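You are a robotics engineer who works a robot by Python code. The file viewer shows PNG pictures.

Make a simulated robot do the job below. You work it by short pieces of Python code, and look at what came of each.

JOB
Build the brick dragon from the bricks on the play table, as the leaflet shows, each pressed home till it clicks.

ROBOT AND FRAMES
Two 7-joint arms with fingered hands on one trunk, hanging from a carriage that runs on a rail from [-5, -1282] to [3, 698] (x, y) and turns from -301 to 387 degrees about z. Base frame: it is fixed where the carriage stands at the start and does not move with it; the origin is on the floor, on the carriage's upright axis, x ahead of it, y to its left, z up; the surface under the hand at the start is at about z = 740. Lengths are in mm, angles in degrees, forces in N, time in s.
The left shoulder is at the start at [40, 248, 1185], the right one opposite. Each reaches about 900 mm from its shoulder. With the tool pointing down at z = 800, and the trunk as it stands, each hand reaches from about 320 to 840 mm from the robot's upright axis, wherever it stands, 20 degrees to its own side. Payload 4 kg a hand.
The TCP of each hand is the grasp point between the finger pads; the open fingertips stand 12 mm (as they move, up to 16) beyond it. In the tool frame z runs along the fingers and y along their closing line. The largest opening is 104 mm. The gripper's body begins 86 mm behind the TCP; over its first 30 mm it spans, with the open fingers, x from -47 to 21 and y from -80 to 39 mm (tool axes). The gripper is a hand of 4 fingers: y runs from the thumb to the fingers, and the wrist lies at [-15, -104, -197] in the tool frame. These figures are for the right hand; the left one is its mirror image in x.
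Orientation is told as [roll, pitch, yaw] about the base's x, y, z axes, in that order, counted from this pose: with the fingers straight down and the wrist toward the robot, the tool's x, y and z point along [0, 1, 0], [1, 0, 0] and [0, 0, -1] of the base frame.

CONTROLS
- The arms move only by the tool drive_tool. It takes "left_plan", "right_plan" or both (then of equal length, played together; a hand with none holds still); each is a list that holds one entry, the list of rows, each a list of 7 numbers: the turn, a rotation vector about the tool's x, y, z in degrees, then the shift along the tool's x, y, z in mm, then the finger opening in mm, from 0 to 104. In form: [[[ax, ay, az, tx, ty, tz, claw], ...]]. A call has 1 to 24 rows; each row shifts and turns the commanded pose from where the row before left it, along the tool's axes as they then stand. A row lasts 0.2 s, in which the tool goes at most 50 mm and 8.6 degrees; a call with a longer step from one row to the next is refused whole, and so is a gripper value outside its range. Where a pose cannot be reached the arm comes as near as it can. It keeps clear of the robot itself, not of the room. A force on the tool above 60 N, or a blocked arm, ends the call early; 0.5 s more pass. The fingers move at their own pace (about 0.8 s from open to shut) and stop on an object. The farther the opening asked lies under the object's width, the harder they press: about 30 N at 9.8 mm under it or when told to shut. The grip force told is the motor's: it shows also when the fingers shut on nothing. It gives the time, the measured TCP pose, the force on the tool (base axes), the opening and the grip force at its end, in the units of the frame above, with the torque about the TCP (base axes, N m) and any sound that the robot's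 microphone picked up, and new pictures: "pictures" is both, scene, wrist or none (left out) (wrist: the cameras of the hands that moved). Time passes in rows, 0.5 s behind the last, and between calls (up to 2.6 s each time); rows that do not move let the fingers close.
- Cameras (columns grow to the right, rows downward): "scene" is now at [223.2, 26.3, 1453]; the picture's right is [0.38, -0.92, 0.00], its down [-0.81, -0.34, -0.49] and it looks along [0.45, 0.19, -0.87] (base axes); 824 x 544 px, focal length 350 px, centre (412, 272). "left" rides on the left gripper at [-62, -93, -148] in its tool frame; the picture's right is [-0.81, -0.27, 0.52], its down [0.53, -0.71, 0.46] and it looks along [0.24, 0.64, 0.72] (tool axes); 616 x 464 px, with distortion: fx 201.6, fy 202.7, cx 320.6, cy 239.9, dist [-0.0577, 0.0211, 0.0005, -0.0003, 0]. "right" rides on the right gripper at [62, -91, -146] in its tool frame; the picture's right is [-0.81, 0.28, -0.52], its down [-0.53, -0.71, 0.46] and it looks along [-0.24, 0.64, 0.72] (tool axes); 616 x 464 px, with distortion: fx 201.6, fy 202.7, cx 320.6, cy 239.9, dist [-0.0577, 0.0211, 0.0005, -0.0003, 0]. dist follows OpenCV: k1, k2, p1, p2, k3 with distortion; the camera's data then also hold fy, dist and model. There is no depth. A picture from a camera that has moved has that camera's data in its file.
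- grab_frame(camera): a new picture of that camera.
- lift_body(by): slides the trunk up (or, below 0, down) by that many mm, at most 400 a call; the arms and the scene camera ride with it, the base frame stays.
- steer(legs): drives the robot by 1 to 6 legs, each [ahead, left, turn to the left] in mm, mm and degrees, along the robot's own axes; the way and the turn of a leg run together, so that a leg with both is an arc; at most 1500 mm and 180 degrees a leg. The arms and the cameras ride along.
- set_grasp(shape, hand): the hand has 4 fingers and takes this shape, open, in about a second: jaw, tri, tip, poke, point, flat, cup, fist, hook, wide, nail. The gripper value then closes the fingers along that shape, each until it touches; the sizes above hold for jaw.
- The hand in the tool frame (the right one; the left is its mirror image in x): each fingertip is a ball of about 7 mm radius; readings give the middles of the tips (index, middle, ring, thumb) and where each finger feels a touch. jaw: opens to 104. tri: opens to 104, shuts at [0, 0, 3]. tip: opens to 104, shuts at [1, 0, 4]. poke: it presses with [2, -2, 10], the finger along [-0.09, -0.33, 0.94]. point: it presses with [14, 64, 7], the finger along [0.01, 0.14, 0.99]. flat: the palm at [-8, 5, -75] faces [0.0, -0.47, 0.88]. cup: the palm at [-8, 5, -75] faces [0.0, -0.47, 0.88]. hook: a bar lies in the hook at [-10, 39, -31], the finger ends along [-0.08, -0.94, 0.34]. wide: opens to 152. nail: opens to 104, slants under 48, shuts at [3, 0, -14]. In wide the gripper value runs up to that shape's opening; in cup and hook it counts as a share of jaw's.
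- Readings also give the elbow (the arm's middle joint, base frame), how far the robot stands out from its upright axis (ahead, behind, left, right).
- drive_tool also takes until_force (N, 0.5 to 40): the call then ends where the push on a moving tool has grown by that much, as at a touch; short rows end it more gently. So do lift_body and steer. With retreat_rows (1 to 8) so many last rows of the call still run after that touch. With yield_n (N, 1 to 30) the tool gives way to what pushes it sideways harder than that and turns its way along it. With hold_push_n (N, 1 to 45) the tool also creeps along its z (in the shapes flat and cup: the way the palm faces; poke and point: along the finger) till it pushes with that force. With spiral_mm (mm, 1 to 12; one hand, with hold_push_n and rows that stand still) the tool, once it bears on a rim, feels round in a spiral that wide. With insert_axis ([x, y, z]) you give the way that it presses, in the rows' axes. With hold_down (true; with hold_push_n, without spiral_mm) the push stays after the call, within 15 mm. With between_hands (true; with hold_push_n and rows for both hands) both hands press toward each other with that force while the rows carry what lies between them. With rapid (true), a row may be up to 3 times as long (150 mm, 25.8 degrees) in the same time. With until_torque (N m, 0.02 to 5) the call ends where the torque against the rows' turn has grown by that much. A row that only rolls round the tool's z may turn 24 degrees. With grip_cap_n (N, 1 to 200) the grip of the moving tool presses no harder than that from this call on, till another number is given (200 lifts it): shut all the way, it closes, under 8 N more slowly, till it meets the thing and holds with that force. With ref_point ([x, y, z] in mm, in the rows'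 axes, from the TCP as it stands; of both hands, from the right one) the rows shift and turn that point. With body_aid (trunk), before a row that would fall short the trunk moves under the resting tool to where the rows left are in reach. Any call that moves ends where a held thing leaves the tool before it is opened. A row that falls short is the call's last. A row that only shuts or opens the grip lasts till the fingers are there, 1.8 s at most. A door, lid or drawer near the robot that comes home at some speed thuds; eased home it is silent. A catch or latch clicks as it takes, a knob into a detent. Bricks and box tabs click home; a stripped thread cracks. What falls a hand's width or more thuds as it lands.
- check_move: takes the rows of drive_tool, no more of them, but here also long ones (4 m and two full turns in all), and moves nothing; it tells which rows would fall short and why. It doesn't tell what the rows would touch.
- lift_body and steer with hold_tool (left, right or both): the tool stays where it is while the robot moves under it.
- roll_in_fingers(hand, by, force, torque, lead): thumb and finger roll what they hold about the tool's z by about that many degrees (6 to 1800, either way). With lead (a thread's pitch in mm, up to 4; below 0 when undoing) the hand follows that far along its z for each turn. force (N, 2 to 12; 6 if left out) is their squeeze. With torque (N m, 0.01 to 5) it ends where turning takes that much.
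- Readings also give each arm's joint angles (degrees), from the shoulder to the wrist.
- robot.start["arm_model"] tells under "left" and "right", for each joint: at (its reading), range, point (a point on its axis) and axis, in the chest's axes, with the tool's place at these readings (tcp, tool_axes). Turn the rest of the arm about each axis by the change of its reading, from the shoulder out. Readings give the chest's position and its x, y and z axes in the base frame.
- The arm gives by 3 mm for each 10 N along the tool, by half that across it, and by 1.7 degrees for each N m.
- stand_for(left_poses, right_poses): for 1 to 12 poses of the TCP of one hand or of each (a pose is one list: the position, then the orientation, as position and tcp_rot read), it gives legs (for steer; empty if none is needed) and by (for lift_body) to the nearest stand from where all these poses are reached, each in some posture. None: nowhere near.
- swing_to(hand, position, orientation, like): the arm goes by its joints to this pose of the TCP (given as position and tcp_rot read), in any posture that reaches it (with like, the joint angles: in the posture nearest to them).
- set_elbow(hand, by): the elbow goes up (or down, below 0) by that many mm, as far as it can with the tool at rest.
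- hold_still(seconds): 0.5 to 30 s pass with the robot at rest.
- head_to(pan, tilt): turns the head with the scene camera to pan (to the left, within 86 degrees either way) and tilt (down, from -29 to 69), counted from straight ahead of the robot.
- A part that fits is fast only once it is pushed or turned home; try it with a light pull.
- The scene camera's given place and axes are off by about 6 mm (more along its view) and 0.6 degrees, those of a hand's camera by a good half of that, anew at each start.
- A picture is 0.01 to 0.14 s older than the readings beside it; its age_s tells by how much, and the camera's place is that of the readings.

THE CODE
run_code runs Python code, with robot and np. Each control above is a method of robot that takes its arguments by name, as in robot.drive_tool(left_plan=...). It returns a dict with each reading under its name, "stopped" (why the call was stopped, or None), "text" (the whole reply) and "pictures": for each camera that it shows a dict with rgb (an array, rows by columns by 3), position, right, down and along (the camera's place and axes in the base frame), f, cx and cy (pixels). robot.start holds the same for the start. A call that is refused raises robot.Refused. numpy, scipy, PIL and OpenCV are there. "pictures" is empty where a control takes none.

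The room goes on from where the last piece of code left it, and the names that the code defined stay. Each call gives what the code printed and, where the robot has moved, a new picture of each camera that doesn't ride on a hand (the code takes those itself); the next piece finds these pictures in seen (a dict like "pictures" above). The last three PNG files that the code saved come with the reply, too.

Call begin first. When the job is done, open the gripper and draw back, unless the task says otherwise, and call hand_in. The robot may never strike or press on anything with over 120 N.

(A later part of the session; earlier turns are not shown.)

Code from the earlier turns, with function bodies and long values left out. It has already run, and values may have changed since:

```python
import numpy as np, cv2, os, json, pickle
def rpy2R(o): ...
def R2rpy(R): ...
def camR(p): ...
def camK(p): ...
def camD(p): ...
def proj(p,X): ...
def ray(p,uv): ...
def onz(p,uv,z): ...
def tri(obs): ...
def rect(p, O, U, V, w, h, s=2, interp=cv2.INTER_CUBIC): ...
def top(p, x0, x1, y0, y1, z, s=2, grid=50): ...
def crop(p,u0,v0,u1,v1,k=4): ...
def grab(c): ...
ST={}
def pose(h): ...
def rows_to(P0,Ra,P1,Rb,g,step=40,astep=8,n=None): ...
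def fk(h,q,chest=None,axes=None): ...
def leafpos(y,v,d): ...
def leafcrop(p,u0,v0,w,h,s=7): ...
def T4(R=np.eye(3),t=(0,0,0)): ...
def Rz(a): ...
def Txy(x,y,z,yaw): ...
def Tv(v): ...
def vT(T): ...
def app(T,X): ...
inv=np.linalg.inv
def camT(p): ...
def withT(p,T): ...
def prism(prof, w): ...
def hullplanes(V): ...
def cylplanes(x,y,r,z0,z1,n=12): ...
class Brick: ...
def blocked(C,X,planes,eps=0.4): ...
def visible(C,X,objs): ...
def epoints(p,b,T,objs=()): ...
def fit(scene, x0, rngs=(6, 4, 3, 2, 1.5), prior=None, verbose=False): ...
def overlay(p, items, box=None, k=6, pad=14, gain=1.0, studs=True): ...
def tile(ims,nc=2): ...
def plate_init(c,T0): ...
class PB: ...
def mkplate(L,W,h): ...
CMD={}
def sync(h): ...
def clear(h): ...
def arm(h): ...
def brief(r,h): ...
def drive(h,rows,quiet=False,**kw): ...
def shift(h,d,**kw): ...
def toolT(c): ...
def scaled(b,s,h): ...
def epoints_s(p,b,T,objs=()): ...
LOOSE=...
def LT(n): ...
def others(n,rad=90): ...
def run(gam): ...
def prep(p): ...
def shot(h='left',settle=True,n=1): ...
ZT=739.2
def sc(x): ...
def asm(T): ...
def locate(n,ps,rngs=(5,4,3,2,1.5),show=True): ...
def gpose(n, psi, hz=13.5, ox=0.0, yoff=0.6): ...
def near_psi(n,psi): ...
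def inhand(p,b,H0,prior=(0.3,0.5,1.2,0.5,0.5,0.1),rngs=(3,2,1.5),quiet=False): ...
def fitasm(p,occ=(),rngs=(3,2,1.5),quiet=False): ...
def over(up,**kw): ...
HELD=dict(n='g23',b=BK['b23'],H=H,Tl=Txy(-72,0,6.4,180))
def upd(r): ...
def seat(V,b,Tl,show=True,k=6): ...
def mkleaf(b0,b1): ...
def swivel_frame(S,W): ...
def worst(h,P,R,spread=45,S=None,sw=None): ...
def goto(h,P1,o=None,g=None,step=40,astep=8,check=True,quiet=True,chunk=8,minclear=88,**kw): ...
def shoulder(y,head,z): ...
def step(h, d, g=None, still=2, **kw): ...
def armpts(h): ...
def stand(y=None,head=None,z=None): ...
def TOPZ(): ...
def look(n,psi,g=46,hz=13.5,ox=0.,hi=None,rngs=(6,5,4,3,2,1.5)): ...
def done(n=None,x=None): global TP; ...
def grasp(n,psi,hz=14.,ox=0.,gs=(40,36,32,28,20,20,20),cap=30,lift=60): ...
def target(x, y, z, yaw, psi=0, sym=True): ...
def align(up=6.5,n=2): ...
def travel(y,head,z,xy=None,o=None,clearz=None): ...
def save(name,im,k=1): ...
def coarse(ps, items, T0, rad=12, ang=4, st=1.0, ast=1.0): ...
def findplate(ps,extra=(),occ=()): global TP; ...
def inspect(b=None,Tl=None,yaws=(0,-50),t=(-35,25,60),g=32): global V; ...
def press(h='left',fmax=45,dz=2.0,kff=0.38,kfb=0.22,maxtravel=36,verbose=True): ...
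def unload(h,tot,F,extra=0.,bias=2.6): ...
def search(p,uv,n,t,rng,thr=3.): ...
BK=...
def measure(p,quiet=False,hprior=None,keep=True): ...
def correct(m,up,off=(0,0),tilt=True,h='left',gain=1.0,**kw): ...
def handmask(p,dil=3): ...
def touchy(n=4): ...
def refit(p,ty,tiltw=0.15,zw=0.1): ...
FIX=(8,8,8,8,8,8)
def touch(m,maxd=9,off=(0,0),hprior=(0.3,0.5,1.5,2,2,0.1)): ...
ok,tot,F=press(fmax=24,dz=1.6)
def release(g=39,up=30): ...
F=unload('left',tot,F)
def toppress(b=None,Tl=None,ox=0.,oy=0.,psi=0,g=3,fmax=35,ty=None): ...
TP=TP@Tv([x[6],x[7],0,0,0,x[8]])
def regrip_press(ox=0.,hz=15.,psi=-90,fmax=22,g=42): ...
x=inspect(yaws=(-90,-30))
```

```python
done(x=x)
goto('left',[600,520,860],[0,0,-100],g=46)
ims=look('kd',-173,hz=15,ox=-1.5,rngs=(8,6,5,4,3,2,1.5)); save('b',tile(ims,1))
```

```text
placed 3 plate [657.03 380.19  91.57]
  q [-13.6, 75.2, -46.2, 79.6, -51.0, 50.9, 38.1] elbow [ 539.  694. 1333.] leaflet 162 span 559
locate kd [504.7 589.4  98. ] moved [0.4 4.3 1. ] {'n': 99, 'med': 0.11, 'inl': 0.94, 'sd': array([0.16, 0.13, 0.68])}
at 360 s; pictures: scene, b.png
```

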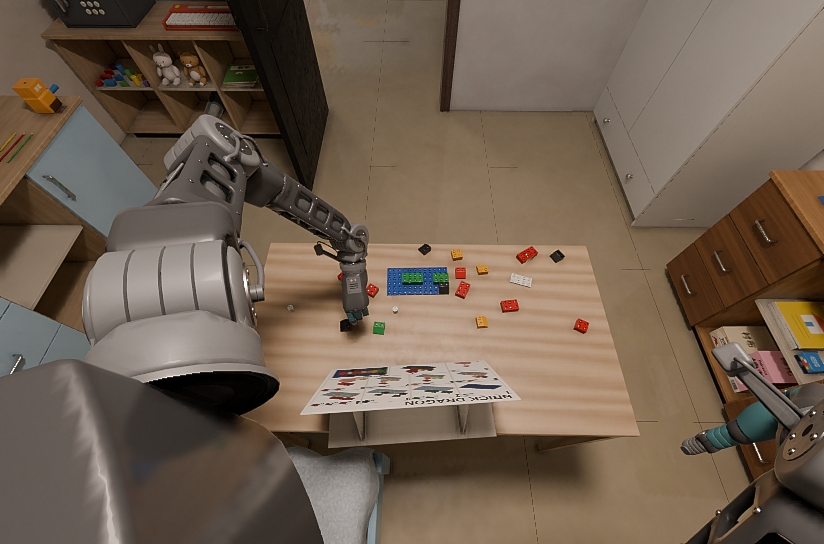

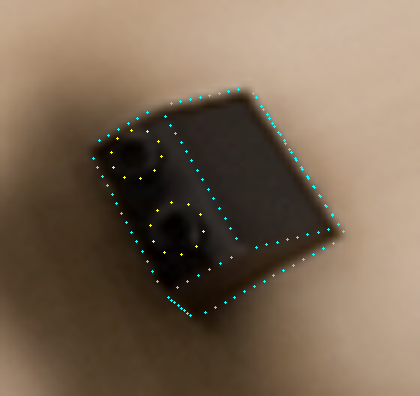

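```python
def grasp(n,psi,hz=14.,ox=0.,gs=(40,36,32,28,20,20,20),cap=30,lift=60):
    psi=near_psi(n,psi);P,R=gpose(n,psi,hz,ox,yoff=-0.8);b=BK[LOOSE[n][0]]
    goto('left',P+[0,0,26],R);B=shot();ims=locate(n,[B],rngs=(3,2,1.5))
    psi=near_psi(n,psi);P,R=gpose(n,psi,hz,ox,yoff=-0.8)
    D=inv(B['T'])@T4(R,P);Tn=T4(CMD['left'][1],CMD['left'][0])@D
    goto('left',Tn[:3,3]+[0,0,22],Tn[:3,:3])
    r=shift('left',[0,0,-22],step=8,until_force=4)
    if r['stopped']: raise RuntimeError('touched on the way down')
    for i in range(2):
        C=shot();locate(n,[C],rngs=(3,2,1.5));e=gpose(n,psi,hz,ox,yoff=-0.8)[0]-C['T'][:3,3];print('  before closing, off',e)
        if np.linalg.norm(e[:2])<1.3 and abs(e[2])<1.0 or i==1: break
        step('left',e*0.75,still=1)
    r=drive('left',[[0,0,0,0,0,0,g] for g in gs],grip_cap_n=cap,quiet=True)
    D=shot();ims+=locate(n,[D],rngs=(4,3,2,1.5))
    H0=inv(D['T'])@LT(n);H0[2,3]=0.5*(H0[2,3]+(inv(C['T'])@LT(n))[2,3]);print('  in hand',H0[:3,3],'w',ST['left_gripper_width'],'gf',ST['left_gripper_force'],ST.get('left_touch'))
    r=shift('left',[0,0,20],step=7);r=shift('left',[0,0,lift-20],step=20)
    E=shot(n=2);HELD.clear();HELD.update(n=n,b=b,H=H0,was=LOOSE.pop(n))
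    refit(E,touchy(2)-0.1,tiltw=0.5,zw=1.0);ims.append(overlay(E,[(b,E['T']@HELD['H'],[])],gain=1.4));print('  tips',E['tips'][[0,3]].ravel());save('a',tile(ims,3))
grasp('kd',-173,hz=15,ox=-1.5,cap=14,gs=(40,36,32,28,22,22,22))
goto('left',[600,520,850],[0,0,-110])
target(32,32,6.4,90,psi=-90,sym=False); over(45); arm('left')
m=measure(shot()); ims=[m['im']]; correct(m,26,off=(2,0),step=10); m=measure(shot()); ims+=[m['im']]
save('b',tile(ims))
```

```text
locate kd [504.1 589.5  98.9] moved [-0.6  0.1  0.9] {'n': 74, 'med': 0.42, 'inl': 0.59, 'sd': array([0.21, 0.23, 1.02])}
locate kd [504.1 588.8  96. ] moved [-0.  -0.7 -2.9] {'n': 56, 'med': 1.0, 'inl': 0.38, 'sd': array([0.27, 0.48, 1.68])}
  before closing, off [ 2.46  0.89 -1.15]
locate kd [505.  589.7  98.9] moved [0.9 0.9 2.9] {'n': 53, 'med': 0.69, 'inl': 0.45, 'sd': array([0.28, 0.43, 1.6 ])}
  before closing, off [0.68 0.31 1.43]
locate kd [505.3 590.8  98.1] moved [ 0.3  1.1 -0.8] {'n': 43, 'med': 0.76, 'inl': 0.4, 'sd': array([0.35, 0.58, 1.53])}
  in hand [-2.7  -0.32 17.16] w 30.3 gf 14.3 [[-1.1, 16.1, 3.2], None, None, [-0.2, -14.7, 1.9]]
refit [-0.61  0.19 17.77] [-2.09  0.48 -0.6  -0.18  0.34 -0.21] 0.13 0.83
  tips [ -1.2  20.    3.4   0.  -20.6   1.8]
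hand at seat [ -0.31  -0.09 -87.54]
  q [-6.0, 69.1, -47.6, 71.7, -6.9, 13.5, 69.2] elbow [ 530.  680. 1301.] leaflet 245 span 584
in hand change [ 0.33  0.07 -0.03 -0.05 -0.    4.18] 51 0.11 0.86
plate [-0.03 -0.43  0.26  0.04  0.03  0.22] 318 0.14 0.87 [0.14 0.12 0.26 0.11 0.11 0.09]
brick from its seat (own axes) [ 2.11 -1.82 47.17 -0.11 -0.3   4.14] tips x [ 0.3 -1.5]
in hand change [-0.19  0.23 -0.06 -0.06  0.79  1.51] 51 0.12 0.86
plate [-0.57  0.18  0.6   0.01 -0.01  0.03] 275 0.16 0.85 [0.14 0.12 0.25 0.11 0.11 0.09]
brick from its seat (own axes) [ 1.03  0.85 24.11 -0.18  1.02 -2.6 ] tips x [ 0.3 -0.2]
at 376 s; pictures: scene, a.png, b.png
```

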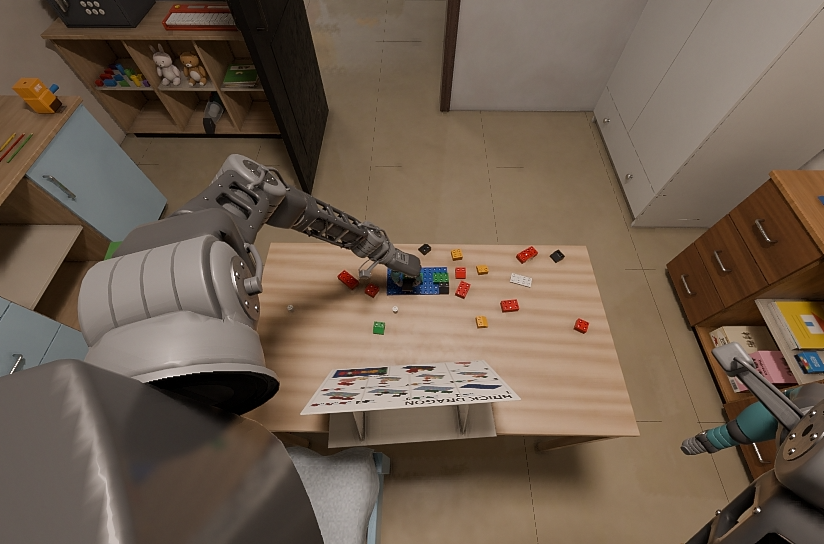

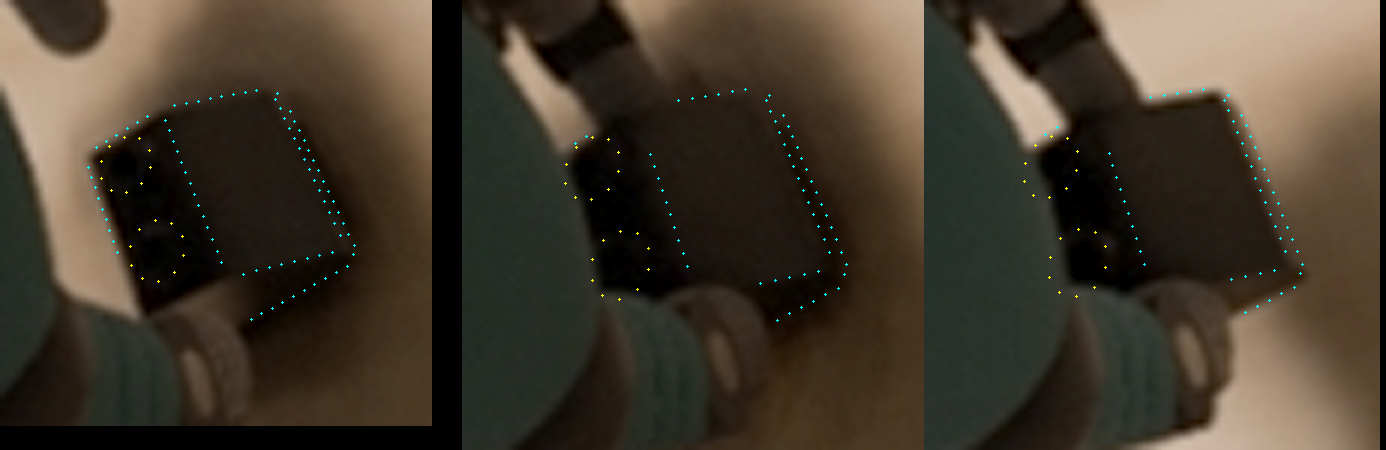

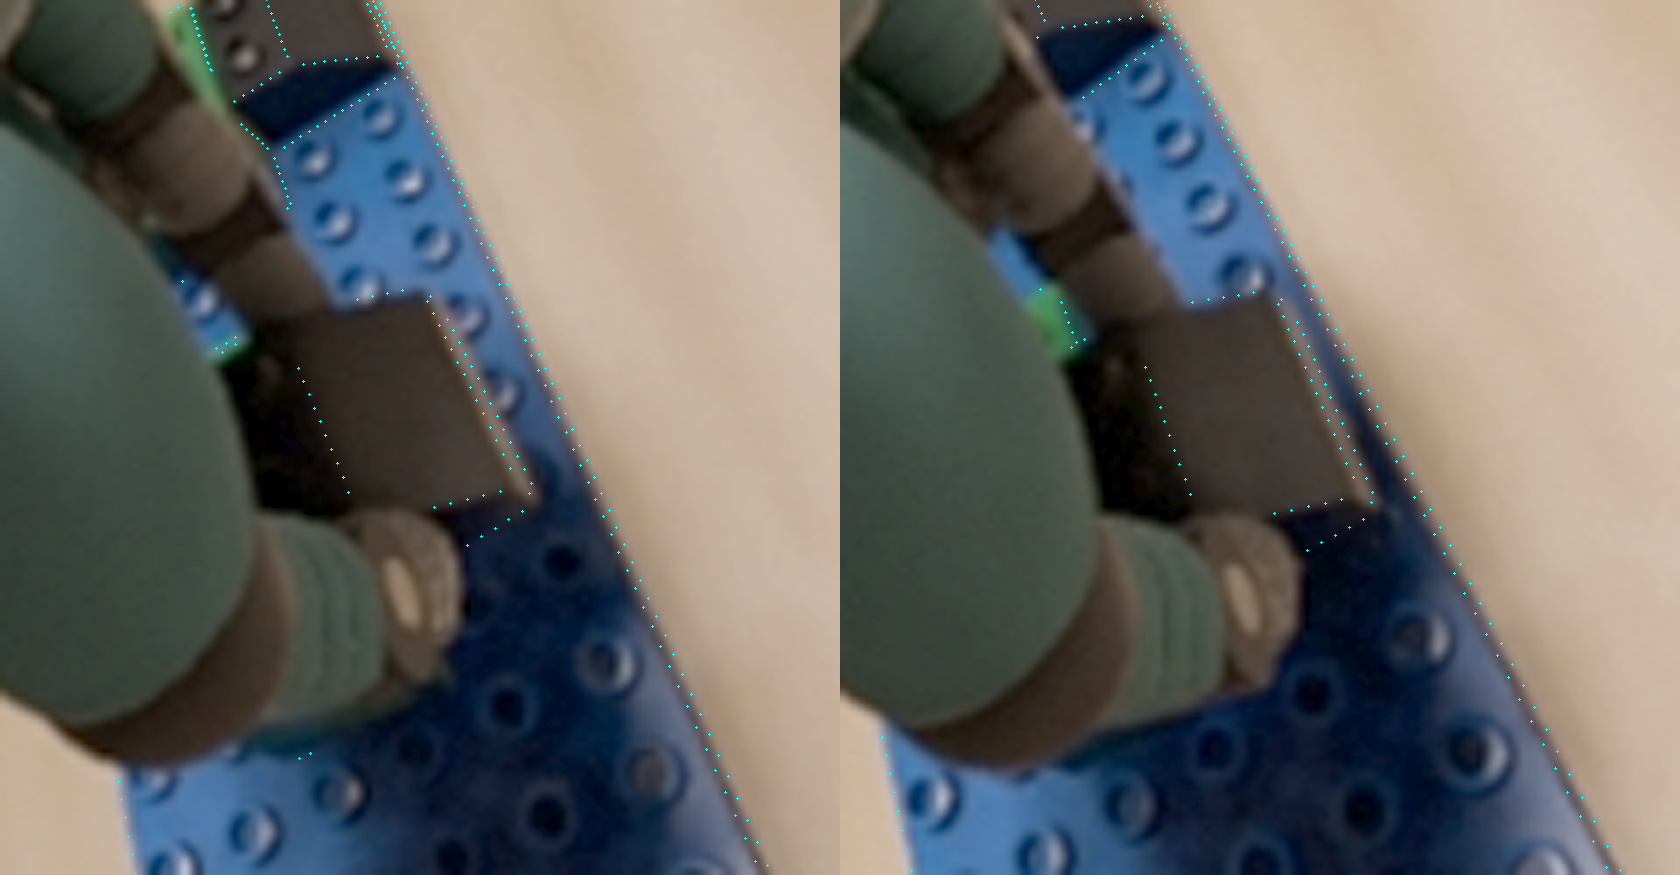

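```python
HELD['H']=m['H']
correct(m,8,off=(2.0,0),step=6,until_force=3,tilt=False); m=measure(shot()); ims=[m['im']]
HP_=(1,1,2,2,1,0.4)
if m['e'] is not None: HELD['H']=m['H']
correct(m,7,off=(0,0),gain=0.85,tilt=False); m=measure(shot(),hprior=HP_); ims+=[m['im']]
save('a',tile(ims))
```

```text
in hand change [ 2.13 -0.34 -0.02  0.02 -0.53 -0.87] 56 0.1 0.73
plate [-1.32  0.08 -0.13  0.03  0.01  0.03] 238 0.18 0.87 [0.13 0.12 0.23 0.11 0.1  0.09]
brick from its seat (own axes) [ 3.33 -0.71  7.46  0.11  0.41 -0.74] tips x [ 0.3 -0.2]
in hand change [ 1.43 -0.13 -0.08  0.05  0.11 -0.66] 49 0.53 0.53
plate [-1.01 -1.2  -0.15  0.04  0.02 -0.31] 253 0.16 0.88 [0.13 0.11 0.22 0.11 0.1  0.09]
brick from its seat (own axes) [ 3.07 -0.01  7.21  0.33  0.3  -0.28] tips x [ 0.3 -0.2]
at 379 s; pictures: scene, a.png
```

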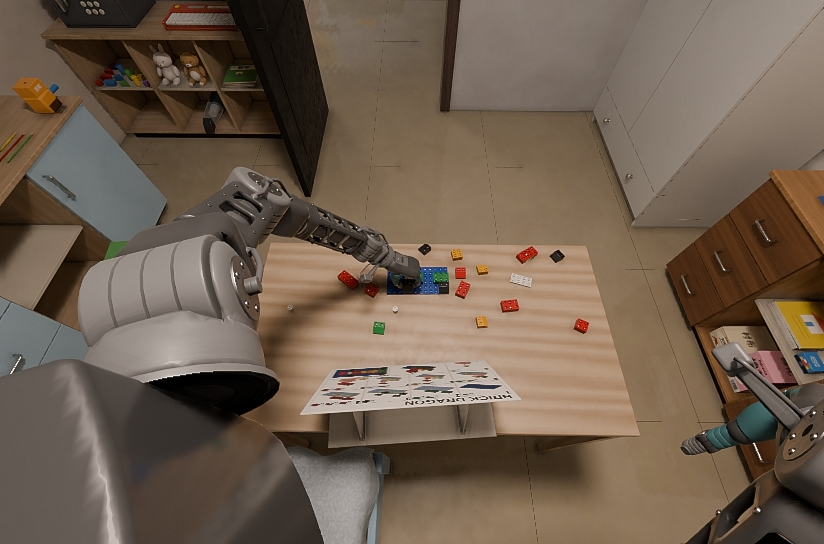

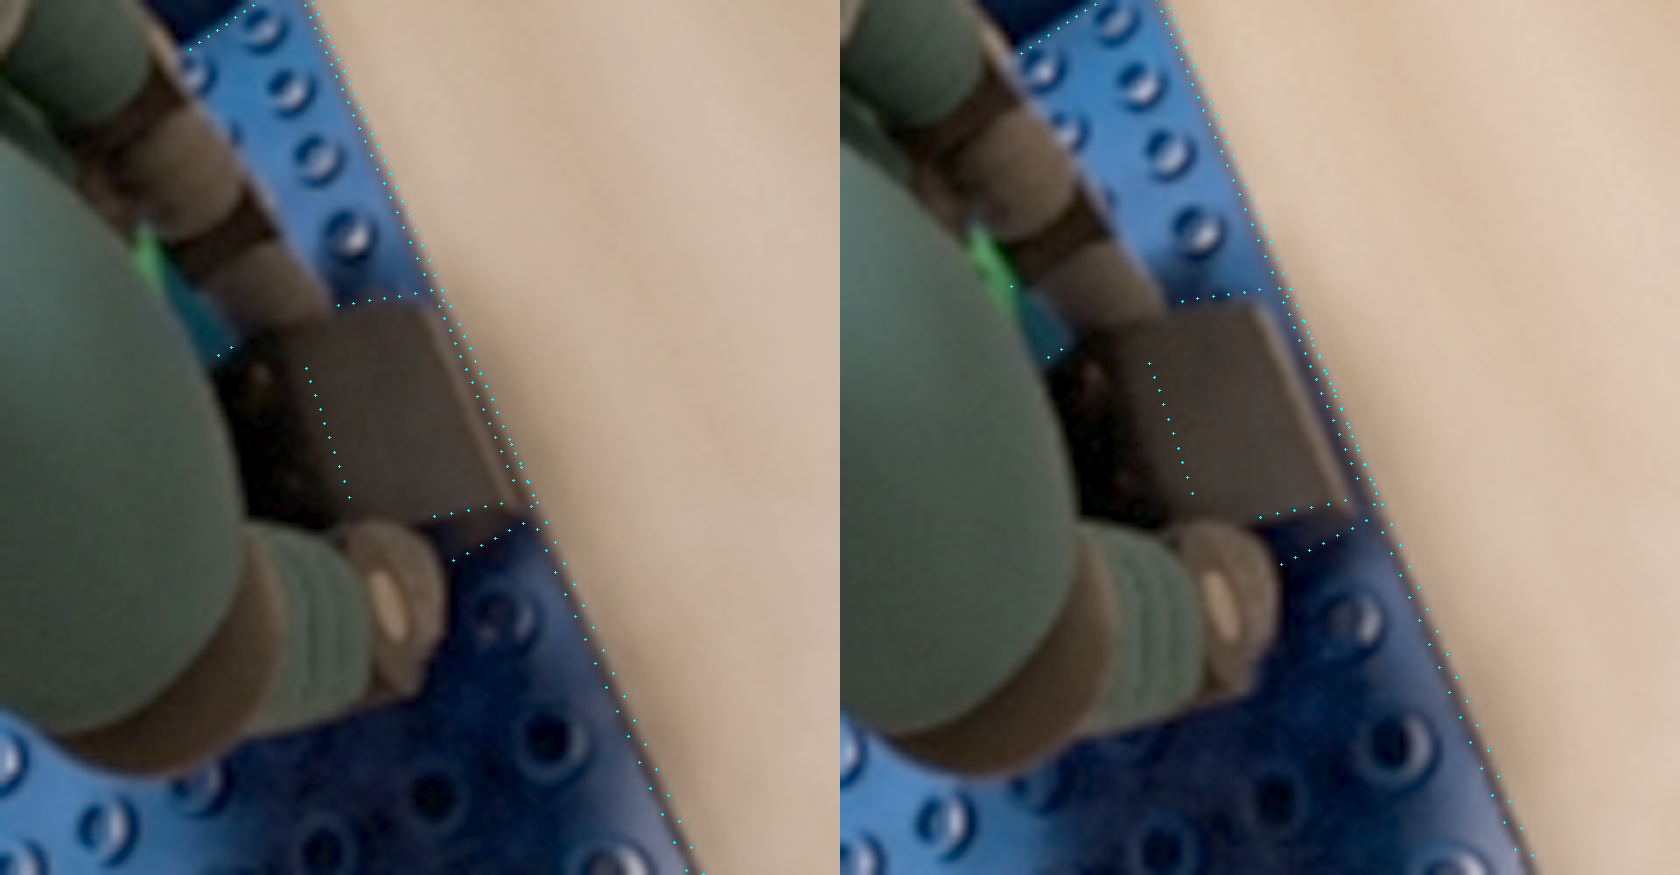

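```python
HELD['H']=HELD['H']@inv(Tv([2.13,-0.34,-0.02,0.02,-0.53,-0.87]))
m=measure(shot(),hprior=FIX)
m=touch(m,off=(-0.1,0),hprior=FIX)
def seatpress(m,f1=5,fmax=24,g=14,cap=28,dz=1.8):
    if abs(m['e'][2]-3.4)>1.8 or np.hypot(*m['e'][:2])>1.4: raise RuntimeError('not where expected')
    ok,t1,F=press(fmax=f1,dz=1.4)
    if not ok:
        r=drive('left',[[0,0,0,0,0,0,g]]*2,grip_cap_n=cap,quiet=True);print('  grip',r['left_gripper_force'],r['left_fingertips'])
        ok,t2,F=press(fmax=fmax,dz=dz);t1=t1+t2
    unload('left',t1,F);release();return ok
ok=seatpress(m)
x=inspect(yaws=(-90,-30))
```

```text
in hand change [-0.03 -0.    0.   -0.   -0.    0.  ] 52 0.33 0.9
plate [-0.93 -1.17 -0.16  0.04  0.01 -0.31] 268 0.18 0.85 [0.12 0.12 0.22 0.11 0.1  0.09]
brick from its seat (own axes) [-0.56  0.37  7.35  0.25  0.72  1.24] tips x [ 0.3 -0.2]
left P [627.9, 411.2, 767.3] o [-0.5, -0.3, -88.2] F [0.7, -0.2, 0.3] M [0.03, 0.02, -0.04] w 29.4 gf 14.0 stop stopped in row 9 (left hand): the force on the tool changed by as much as was asked; the commanded pose now lies on the row's line, as far along as the tool got
    | left_touch: [[-0.2, 16.6, 2.7], -, -, [0.1, -15.4, 1.8]]
    | stopped in row 9 (left hand): the force on the tool changed by as much as was asked; the commanded pose now lies on the row's line, as far along as the tool got
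in hand change [ 0.01  0.   -0.   -0.    0.    0.  ] 52 1.5 0.4
plate [-1.18 -2.42  0.88  0.03  0.03 -0.96] 268 0.15 0.89 [0.12 0.12 0.23 0.11 0.1  0.09]
brick from its seat (own axes) [-0.05  0.31  3.18  0.19  0.63  1.76] tips x [ 0.3 -0.2]
  press 2/-0.2(-1,0) 5/-0.5(-0,1)
  no click cmd [-1.1  0.5 -2.8] P [627.8, 411.2, 766.8] M [0.0, 0.03, -0.03] touch [[-0.5, 15.1, 3.1], None, None, [0.4, -14.7, 2.1]]
  grip 27.6 [[-0.2, 20.3, 2.8], [7.2, -2.1, -58.7], [25.2, -4.2, -65.2], [-0.2, -19.9, 2.2]]
  ** SOUND 387.7 heard: click
  press 9/-1.9(-1,2) 11/-2.3(-0,1) 11/-3.7(1,1) 12/-4.0(2,0)
  CLICK cmd [-2.5  2.1 -7.2] P [627.7, 410.6, 762.8] M [-0.04, -0.03, 0.0] touch [[0.1, 16.7, 3.4], None, None, [0.8, -14.7, 1.7]]
  unload 9(-1,2) 1(-0,0) moved [-0.6 -1.1 -0.3]
  open: F [-0.8, -1.2, 0.1] None
plate moved [-2.13 -3.18 -0.72] now [660.27 378.15  90.86] 0.32 0.84
seat [-0.01 -0.51  0.22 -0.68 -0.25  0.58] sd [0.19 0.25 0.4  0.76 0.82 0.5 ] plate [-0.04  0.12  0.03] 0.14 0.89
at 397 s; pictures: scene, b.png, a.png
```

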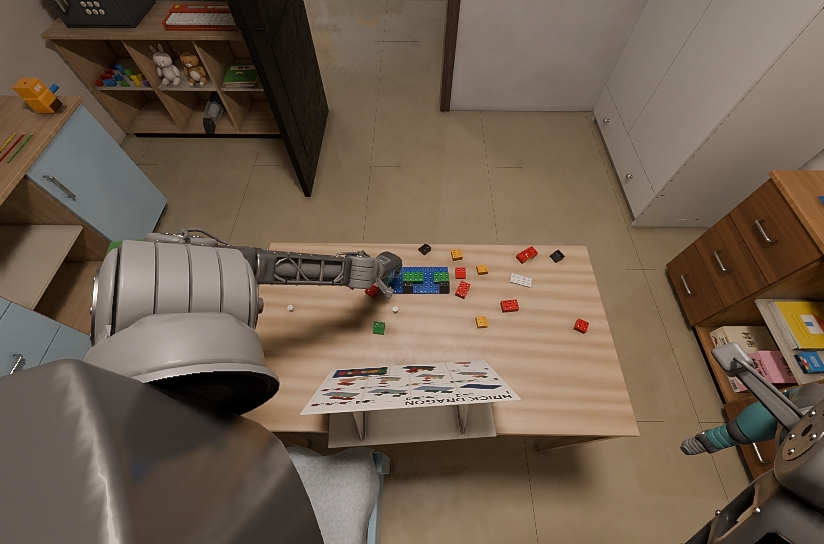

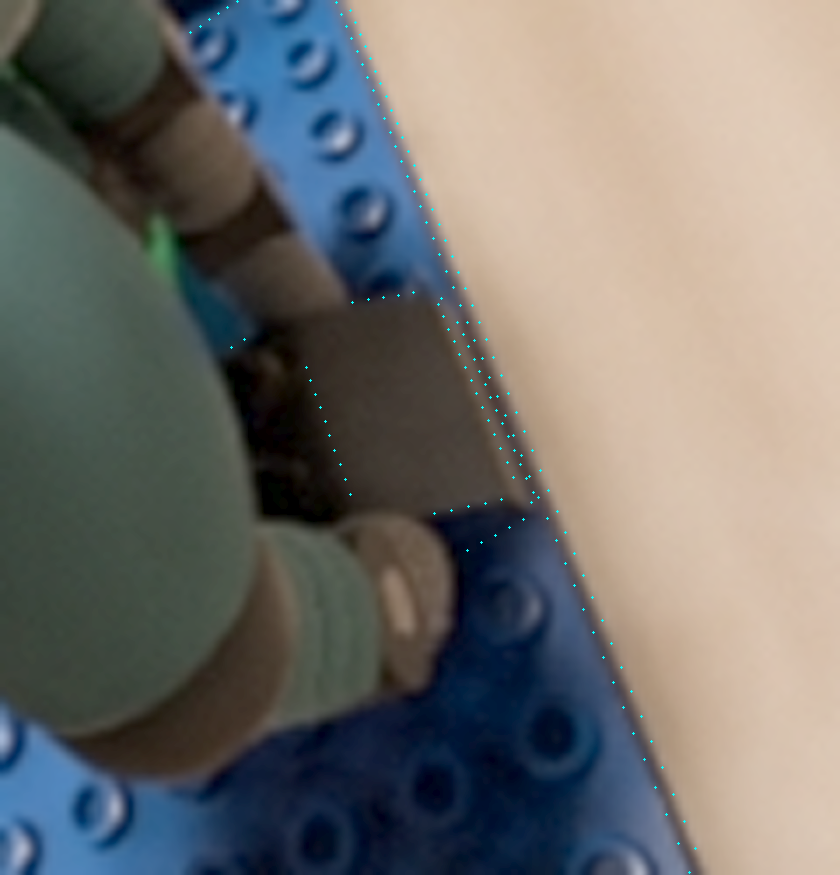

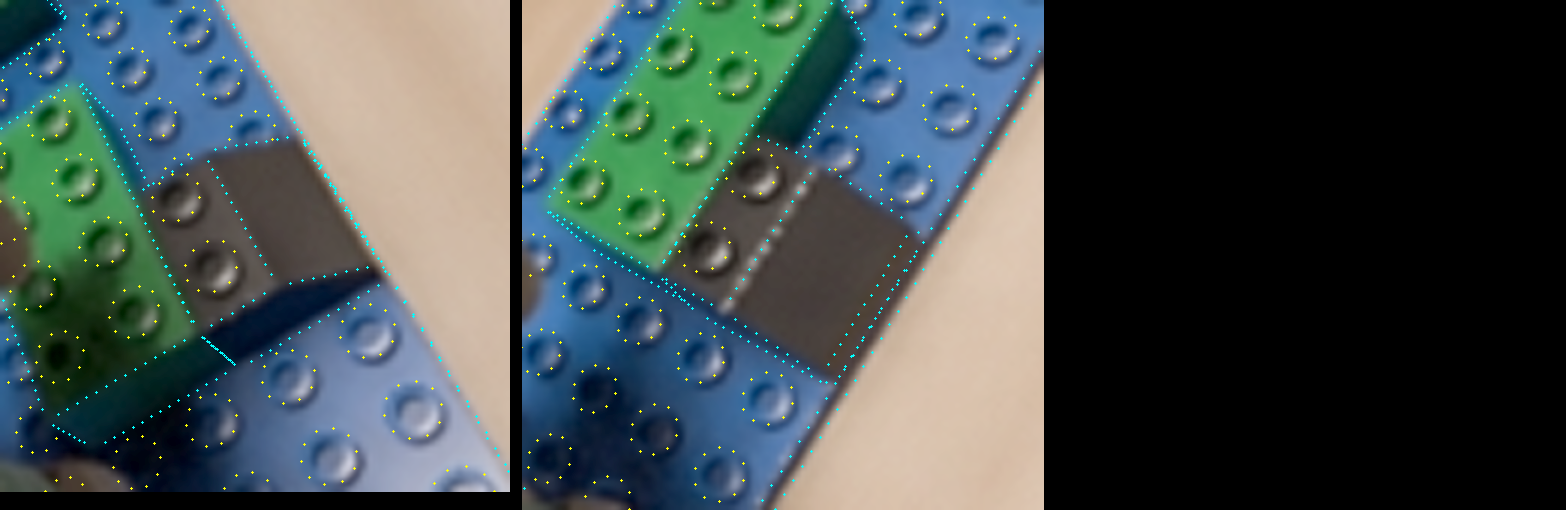

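```python
done(x=x)
travel(450,-75,1395,xy=[720,440],o=[0,0,-46])
ims=look('ka',-46,hz=15,ox=-1.5); save('b',tile(ims,1))
grasp('ka',-46,hz=15,ox=-1.5,cap=14,gs=(40,36,32,28,22,22,22))
target(-80,-32,6.4,-90,psi=-90,sym=False); over(45); arm('left')
m=measure(shot()); ims=[m['im']]; correct(m,26,off=(2,0),step=10,tilt=False); m=measure(shot()); ims+=[m['im']]
save('c',tile(ims))
```

```text
placed 4 plate [660.15 378.11  90.88]
stand [1.2, 446.2, -75.1] 1396.5 leaflet 332
  q [-30.5, 76.5, -25.1, 62.4, 30.6, 6.3, 71.3] elbow [ 547.  572. 1306.] leaflet 384 span 610
locate ka [774.5 356.3  43.1] moved [-0.5 -1.1 -0.4] {'n': 112, 'med': 0.12, 'inl': 0.99, 'sd': array([0.12, 0.13, 0.49])}
locate ka [775.1 356.7  43.5] moved [0.6 0.4 0.4] {'n': 77, 'med': 0.11, 'inl': 0.87, 'sd': array([0.15, 0.14, 0.62])}
locate ka [774.4 357.3  43.3] moved [-0.7  0.6 -0.2] {'n': 67, 'med': 0.09, 'inl': 0.91, 'sd': array([0.16, 0.15, 0.56])}
  before closing, off [ 3.72 -1.13 -0.31]
locate ka [774.9 356.9  43.3] moved [ 0.5 -0.4 -0.1] {'n': 71, 'med': 0.09, 'inl': 0.92, 'sd': array([0.16, 0.15, 0.56])}
  before closing, off [ 0.39 -0.01 -1.15]
locate ka [774.9 357.4  44.1] moved [0.  0.5 0.8] {'n': 65, 'med': 0.1, 'inl': 0.78, 'sd': array([0.2 , 0.18, 0.57])}
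  in hand [ 2.39  0.73 19.69] w 27.9 gf 14.7 [[0.4, 16.2, 4.3], None, None, [0.3, -14.6, 2.2]]
refit [ 2.9   1.01 19.93] [ 0.51 -0.28 -0.24  0.2  -0.85 -0.16] 0.14 0.82
  tips [  0.1  20.8   4.2   0.3 -19.1   2.2]
hand at seat [ -0.79  -0.19 -89.57]
  q [-11.2, 75.0, -41.8, 65.6, -4.4, 23.1, 71.6] elbow [ 551.  547. 1288.] leaflet 302 span 602
in hand change [ 0.37  0.12  0.05  0.07 -0.48 -0.87] 63 0.17 0.79
plate [-0.57  0.09 -0.2   0.12 -0.04 -0.1 ] 460 0.31 0.77 [0.05 0.06 0.17 0.1  0.11 0.05]
brick from its seat (own axes) [ 0.71  1.58 43.39  0.2  -0.94 -0.71] tips x [0.1 0.8]
in hand change [ 0.39 -0.03  0.02  0.11 -0.45 -1.4 ] 62 0.13 0.85
plate [-0.36 -0.34 -0.26  0.12 -0.07 -0.1 ] 425 0.29 0.74 [0.08 0.05 0.21 0.1  0.1  0.05]
brick from its seat (own axes) [ 2.6  -1.72 25.55 -0.19  0.1  -0.51] tips x [0.1 0.8]
at 420 s; pictures: scene, b.png, a.png, c.png
```

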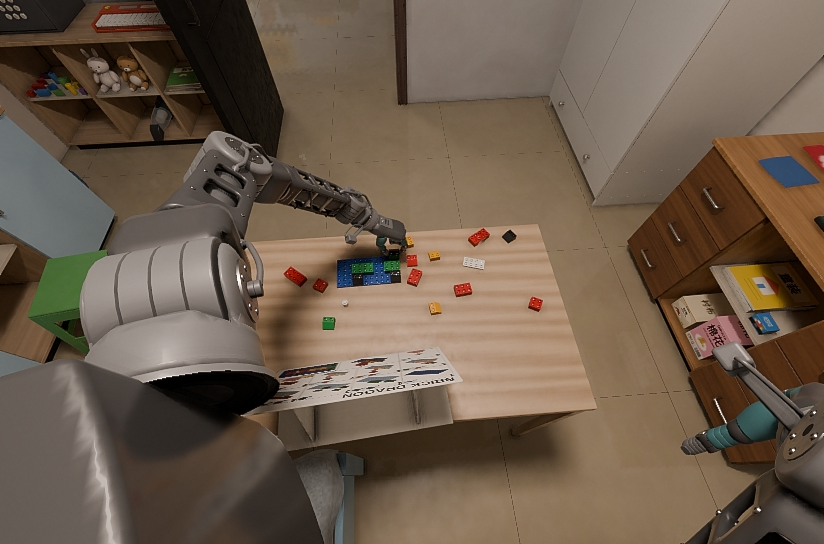

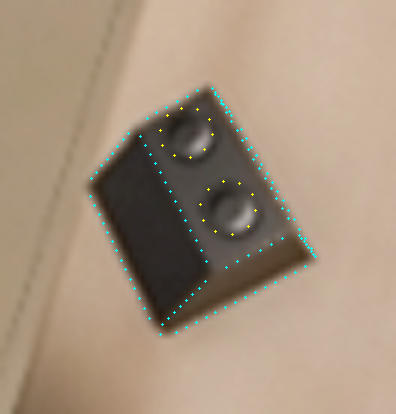

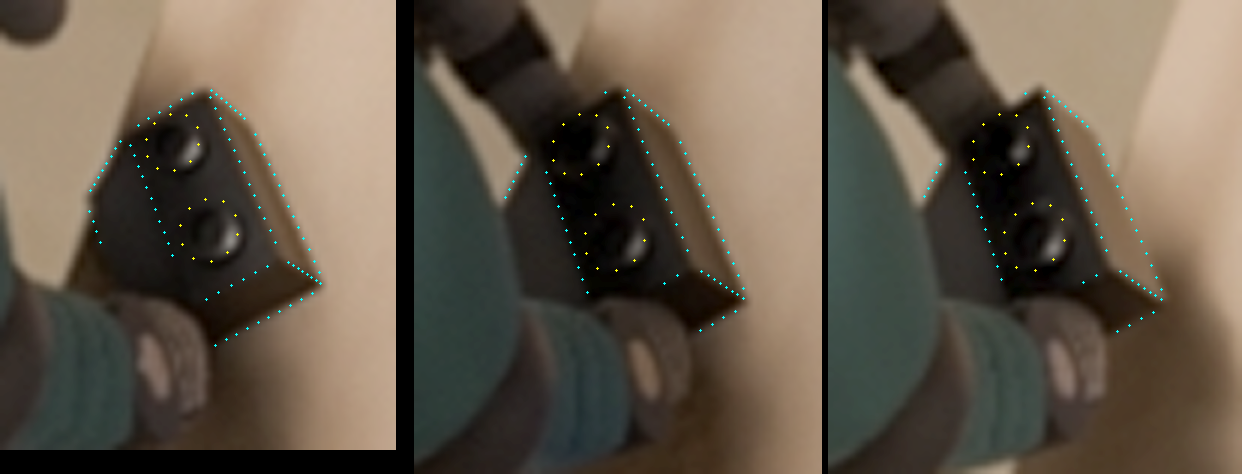

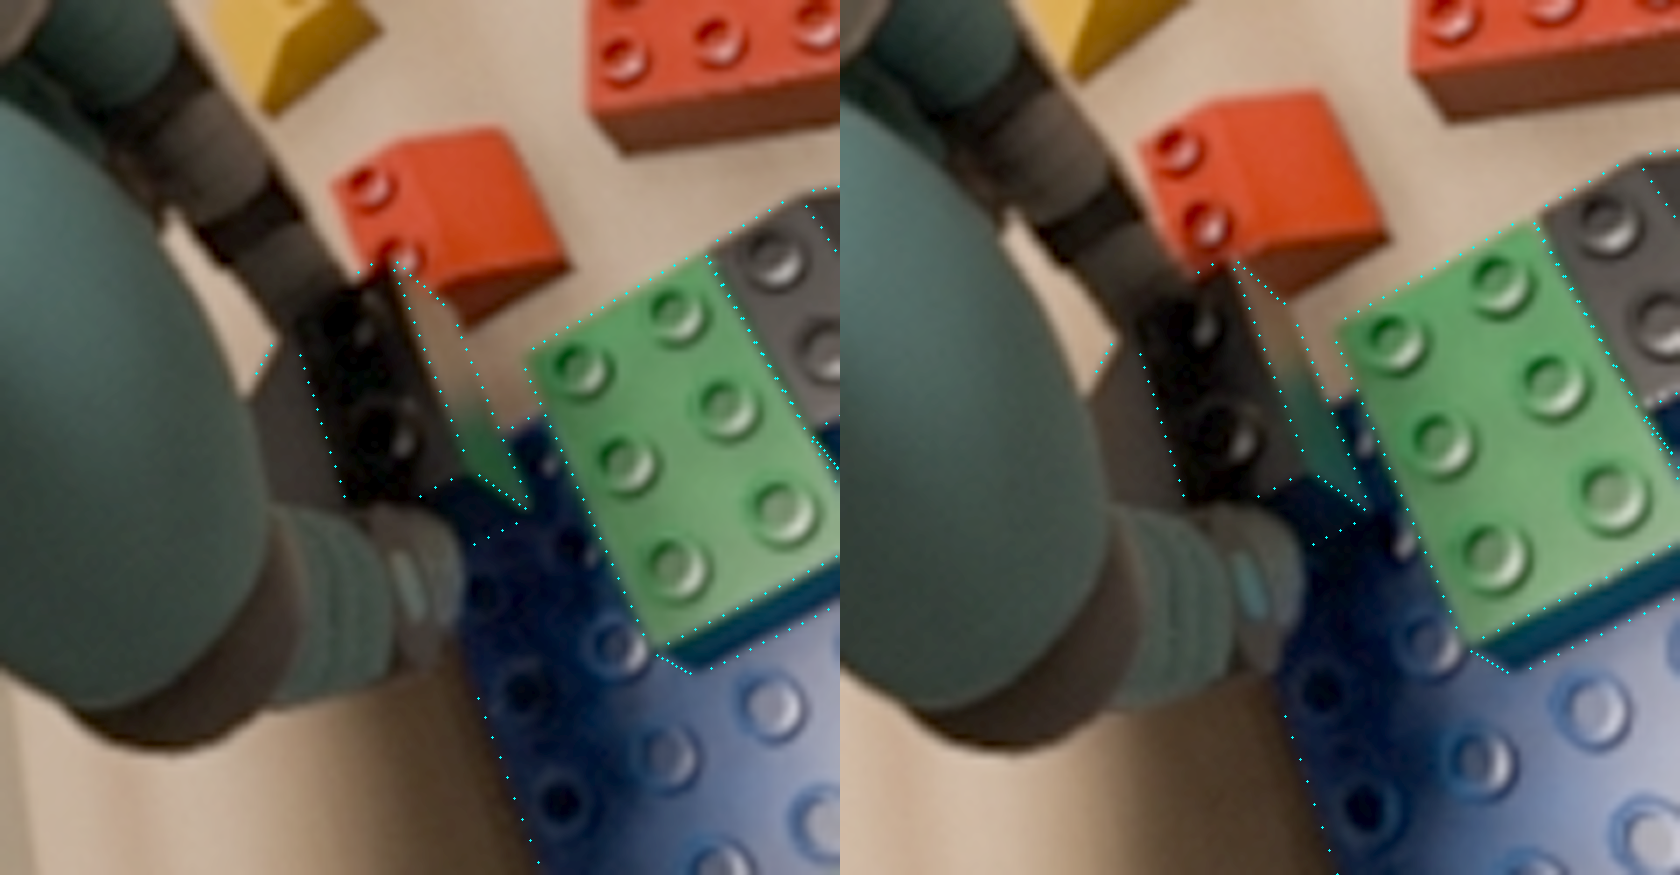

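```python
def settle(m,up=7,off=(0,0),n=4,tol=0.55,hprior=None):
    hp=FIX if hprior is None else hprior
    for i in range(n):
        if np.hypot(*(m['e'][:2]-off))<tol and abs(m['e'][5])<1.0 and abs(m['e'][2]-up)<2: break
        correct(m,up,off=off,gain=0.7,tilt=False,check=False); m=measure(shot(),hprior=hp,quiet=True)
    return m
def release(g=37,up=30):
    R=CMD['left'][1]; d=R.T@np.array([0,0,1.])
    r=drive('left',[[0,0,0,*map(float,d*s),g] for s in (0.2,0.8,2.5,3,3.5)],quiet=True); print('  open: F',r['left_wrist_force'],r.get('left_touch'))
    sync('left'); shift('left',[0,0,up-10],step=8,check=False); sync('left')
HELD['H']=m['H']
correct(m,8,off=(2.0,0),gain=0.7,step=6,until_force=3,tilt=False); m=measure(shot(),hprior=FIX)
m=settle(m,off=(0.0,0)); save('c',m['im'])
m=touch(m,off=(-0.2,0),hprior=FIX)
ok=seatpress(m)
x=inspect(yaws=(-90,-30),t=(-25,15,65))
```

```text
in hand change [0.07 0.01 0.01 0.   0.01 0.  ] 60 0.45 0.62
plate [-0.66  0.47 -0.36  0.1   0.01 -0.13] 402 0.25 0.8 [0.09 0.05 0.2  0.1  0.1  0.05]
brick from its seat (own axes) [ 1.19 -0.26  9.57 -0.19  0.24  0.02] tips x [0.1 0.8]
brick from its seat (own axes) [ 0.44 -0.12  7.17 -0.15  0.24  0.03] tips x [0.1 0.8]
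left P [689.5, 297.9, 767.5] o [-1.6, -0.5, -88.4] F [-0.2, 0.1, -0.5] M [0.0, -0.02, 0.0] w 27.1 gf 13.6 stop stopped in row 9 (left hand): the force on the tool changed by as much as was asked; the commanded pose now lies on the row's line, as far along as the tool got
    | left_touch: [[-0.5, 16.3, 4.4], -, -, [-0.4, -15.3, 3.0]]
    | stopped in row 9 (left hand): the force on the tool changed by as much as was asked; the commanded pose now lies on the row's line, as far along as the tool got
in hand change [0.02 0.01 0.   0.   0.01 0.  ] 42 0.37 0.71
plate [ 0.1   1.2   0.25  0.09 -0.01 -0.28] 337 0.41 0.64 [0.1  0.1  0.23 0.11 0.11 0.09]
brick from its seat (own axes) [ 1.   -0.43  2.38 -0.18  0.26  0.13] tips x [0.5 0.4]
  press 2/-0.2(-1,0) 4/-1.1(-1,-1) 4/-1.2(-1,-0) 7/-1.6(-0,1)
  no click cmd [-2.1  0.5 -4.6] P [689.3, 299.7, 767.3] M [-0.02, -0.01, 0.0] touch [[-0.2, 16.2, 4.0], None, None, [0.7, -14.8, 3.0]]
  grip 28.0 [[-0.2, 20.5, 2.7], [8.1, -1.9, -59.3], [24.4, -4.1, -65.8], [1.4, -19.7, 2.9]]
  ** SOUND 432.7 heard: click
  press 11/-0.4(-1,1) 11/-2.2(1,0) 11/-2.7(1,-0) 13/-3.3(-0,1)
  CLICK cmd [-2.5  1.2 -7.2] P [687.9, 299.9, 763.6] M [0.02, -0.02, -0.05] touch [[-0.3, 17.3, 2.3], None, None, [1.0, -14.8, 2.5]]
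  unload 10(-1,1) 2(-1,-0) 0(-0,-0) moved [ 3.   0.  -0.8]
  open: F [-0.7, 0.5, 0.3] None
plate moved [0.19 1.34 0.8 ] now [658.81 378.28  91.68] 0.33 0.7
seat [ 0.37 -0.12 -0.24  0.22 -1.93 -0.02] sd [0.29 0.28 0.56 0.8  0.9  0.64] plate [ 0.12  0.04 -0.03] 0.26 0.77
at 442 s; pictures: scene, c.png, b.png, a.png
```

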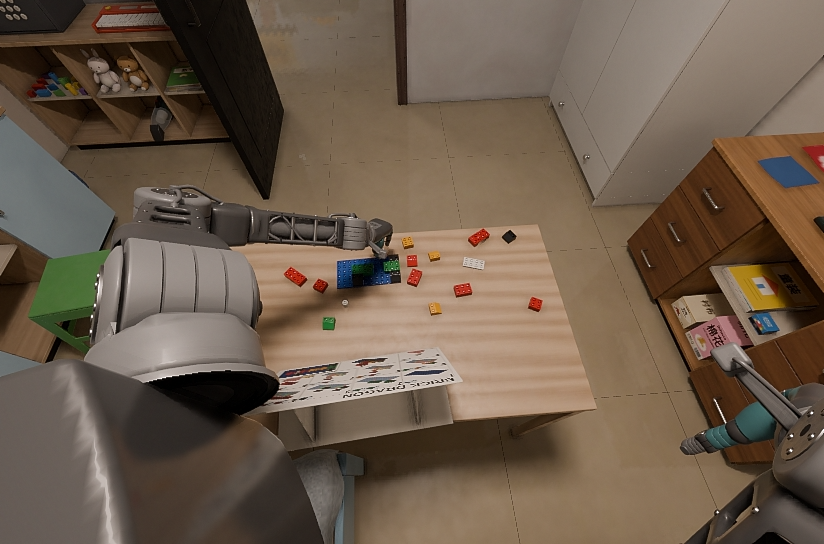

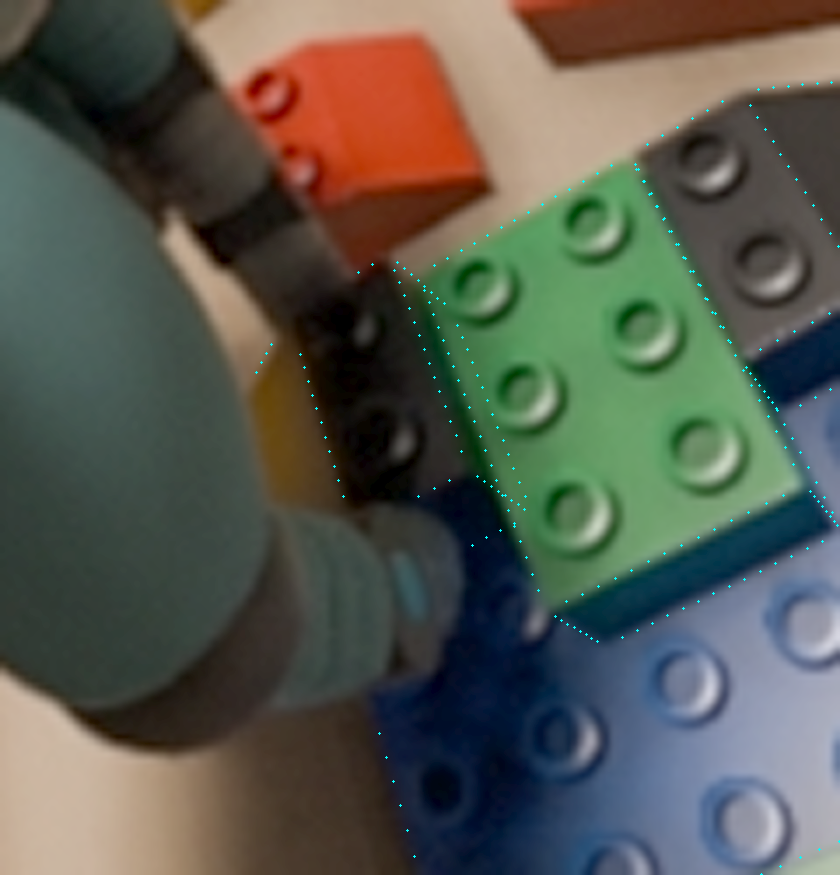

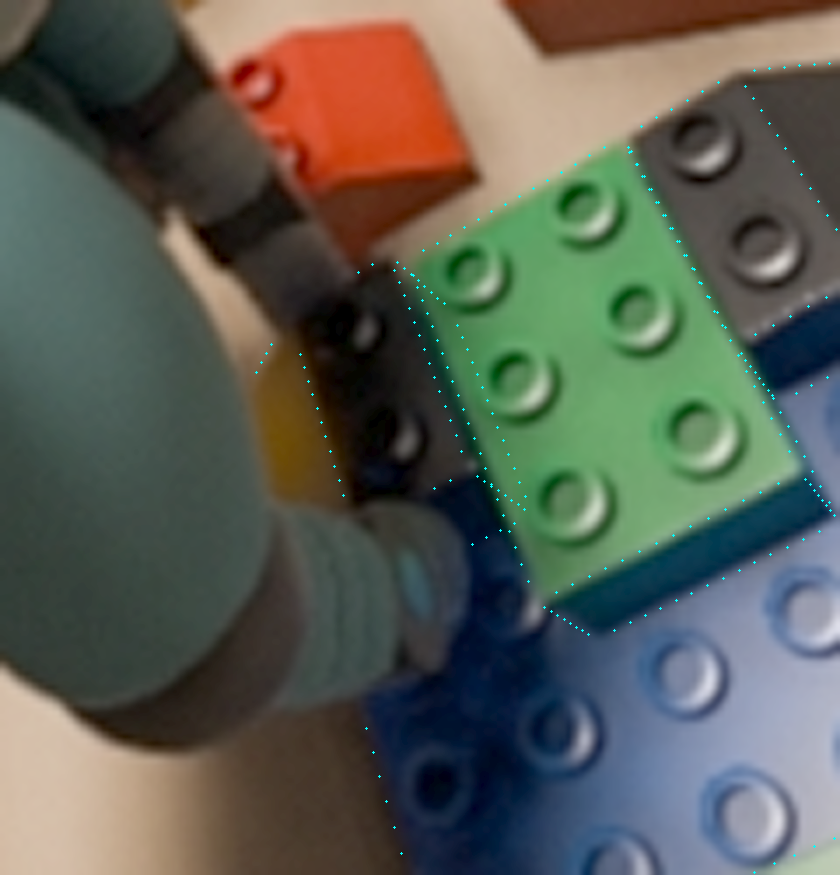

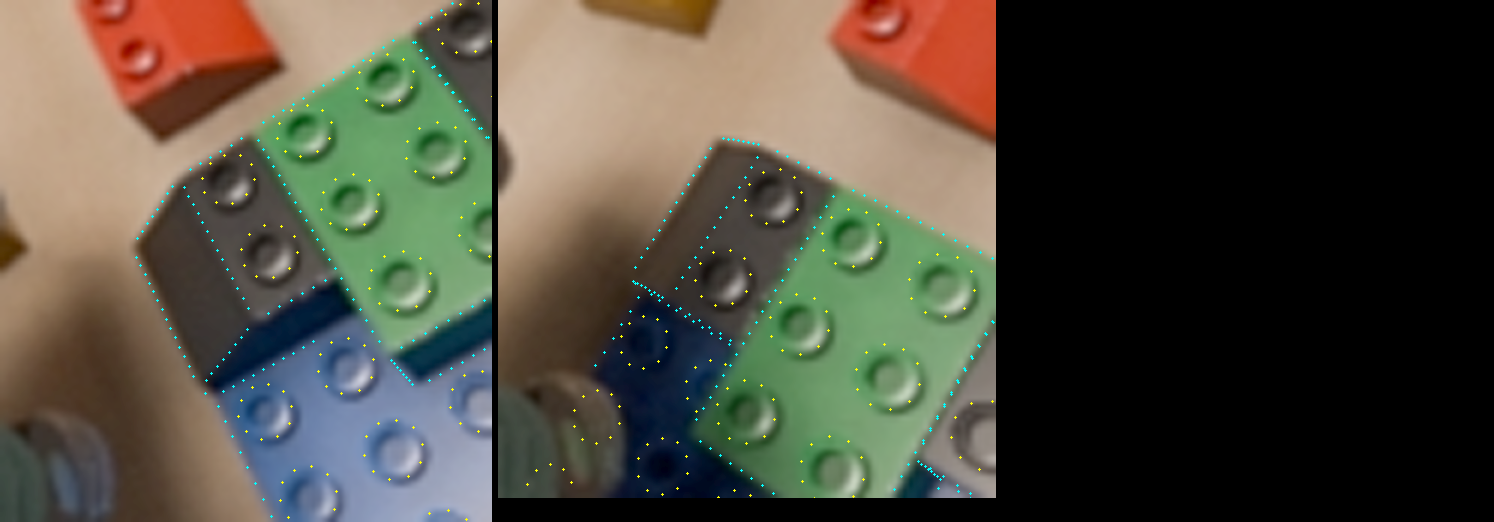

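```python
done(x=x)
travel(-110,-75,1410,xy=[730,400],o=[0,0,0])
ims=look('kb',29.5,hz=15,ox=-1.5); save('b',tile(ims,1))
grasp('kb',29.5,hz=15,ox=-1.5,cap=14,gs=(40,36,32,28,22,22,22))
```

```text
placed 5 plate [658.77 378.4   91.64]
stand [1.7, -117.6, -74.5] 1407.2 leaflet 325
  q [-46.3, 39.7, 24.9, 85.1, 11.9, -58.7, 101.0] elbow [ 416.  117. 1221.] leaflet 280 span 540
locate kb [747.4 -73.6 120.5] moved [-2.5 -2.3  1. ] {'n': 86, 'med': 0.16, 'inl': 0.95, 'sd': array([0.18, 0.15, 0.61])}
locate kb [747.7 -73.4 120.7] moved [0.4 0.2 0.1] {'n': 81, 'med': 0.17, 'inl': 0.74, 'sd': array([0.19, 0.18, 0.85])}
locate kb [747.9 -74.1 120.7] moved [ 0.2 -0.6  0.1] {'n': 67, 'med': 0.17, 'inl': 0.79, 'sd': array([0.19, 0.18, 0.76])}
  before closing, off [-0.69 -0.33 -0.48]
locate kb [747.7 -74.4 119.4] moved [-0.2 -0.3 -1.3] {'n': 60, 'med': 0.21, 'inl': 0.75, 'sd': array([0.25, 0.21, 0.8 ])}
  in hand [ 1.35 -0.4  19.08] w 28.4 gf 14.4 [[-0.8, 15.9, 3.9], None, None, [-0.5, -16.1, 3.1]]
refit [ 0.99 -0.19 19.73] [-0.36 -0.21 -0.65  0.25  0.31  1.15] 0.14 0.8
  tips [ -1.1  20.3   3.8  -0.9 -20.7   3.1]
at 461 s; pictures: scene, b.png, a.png
```

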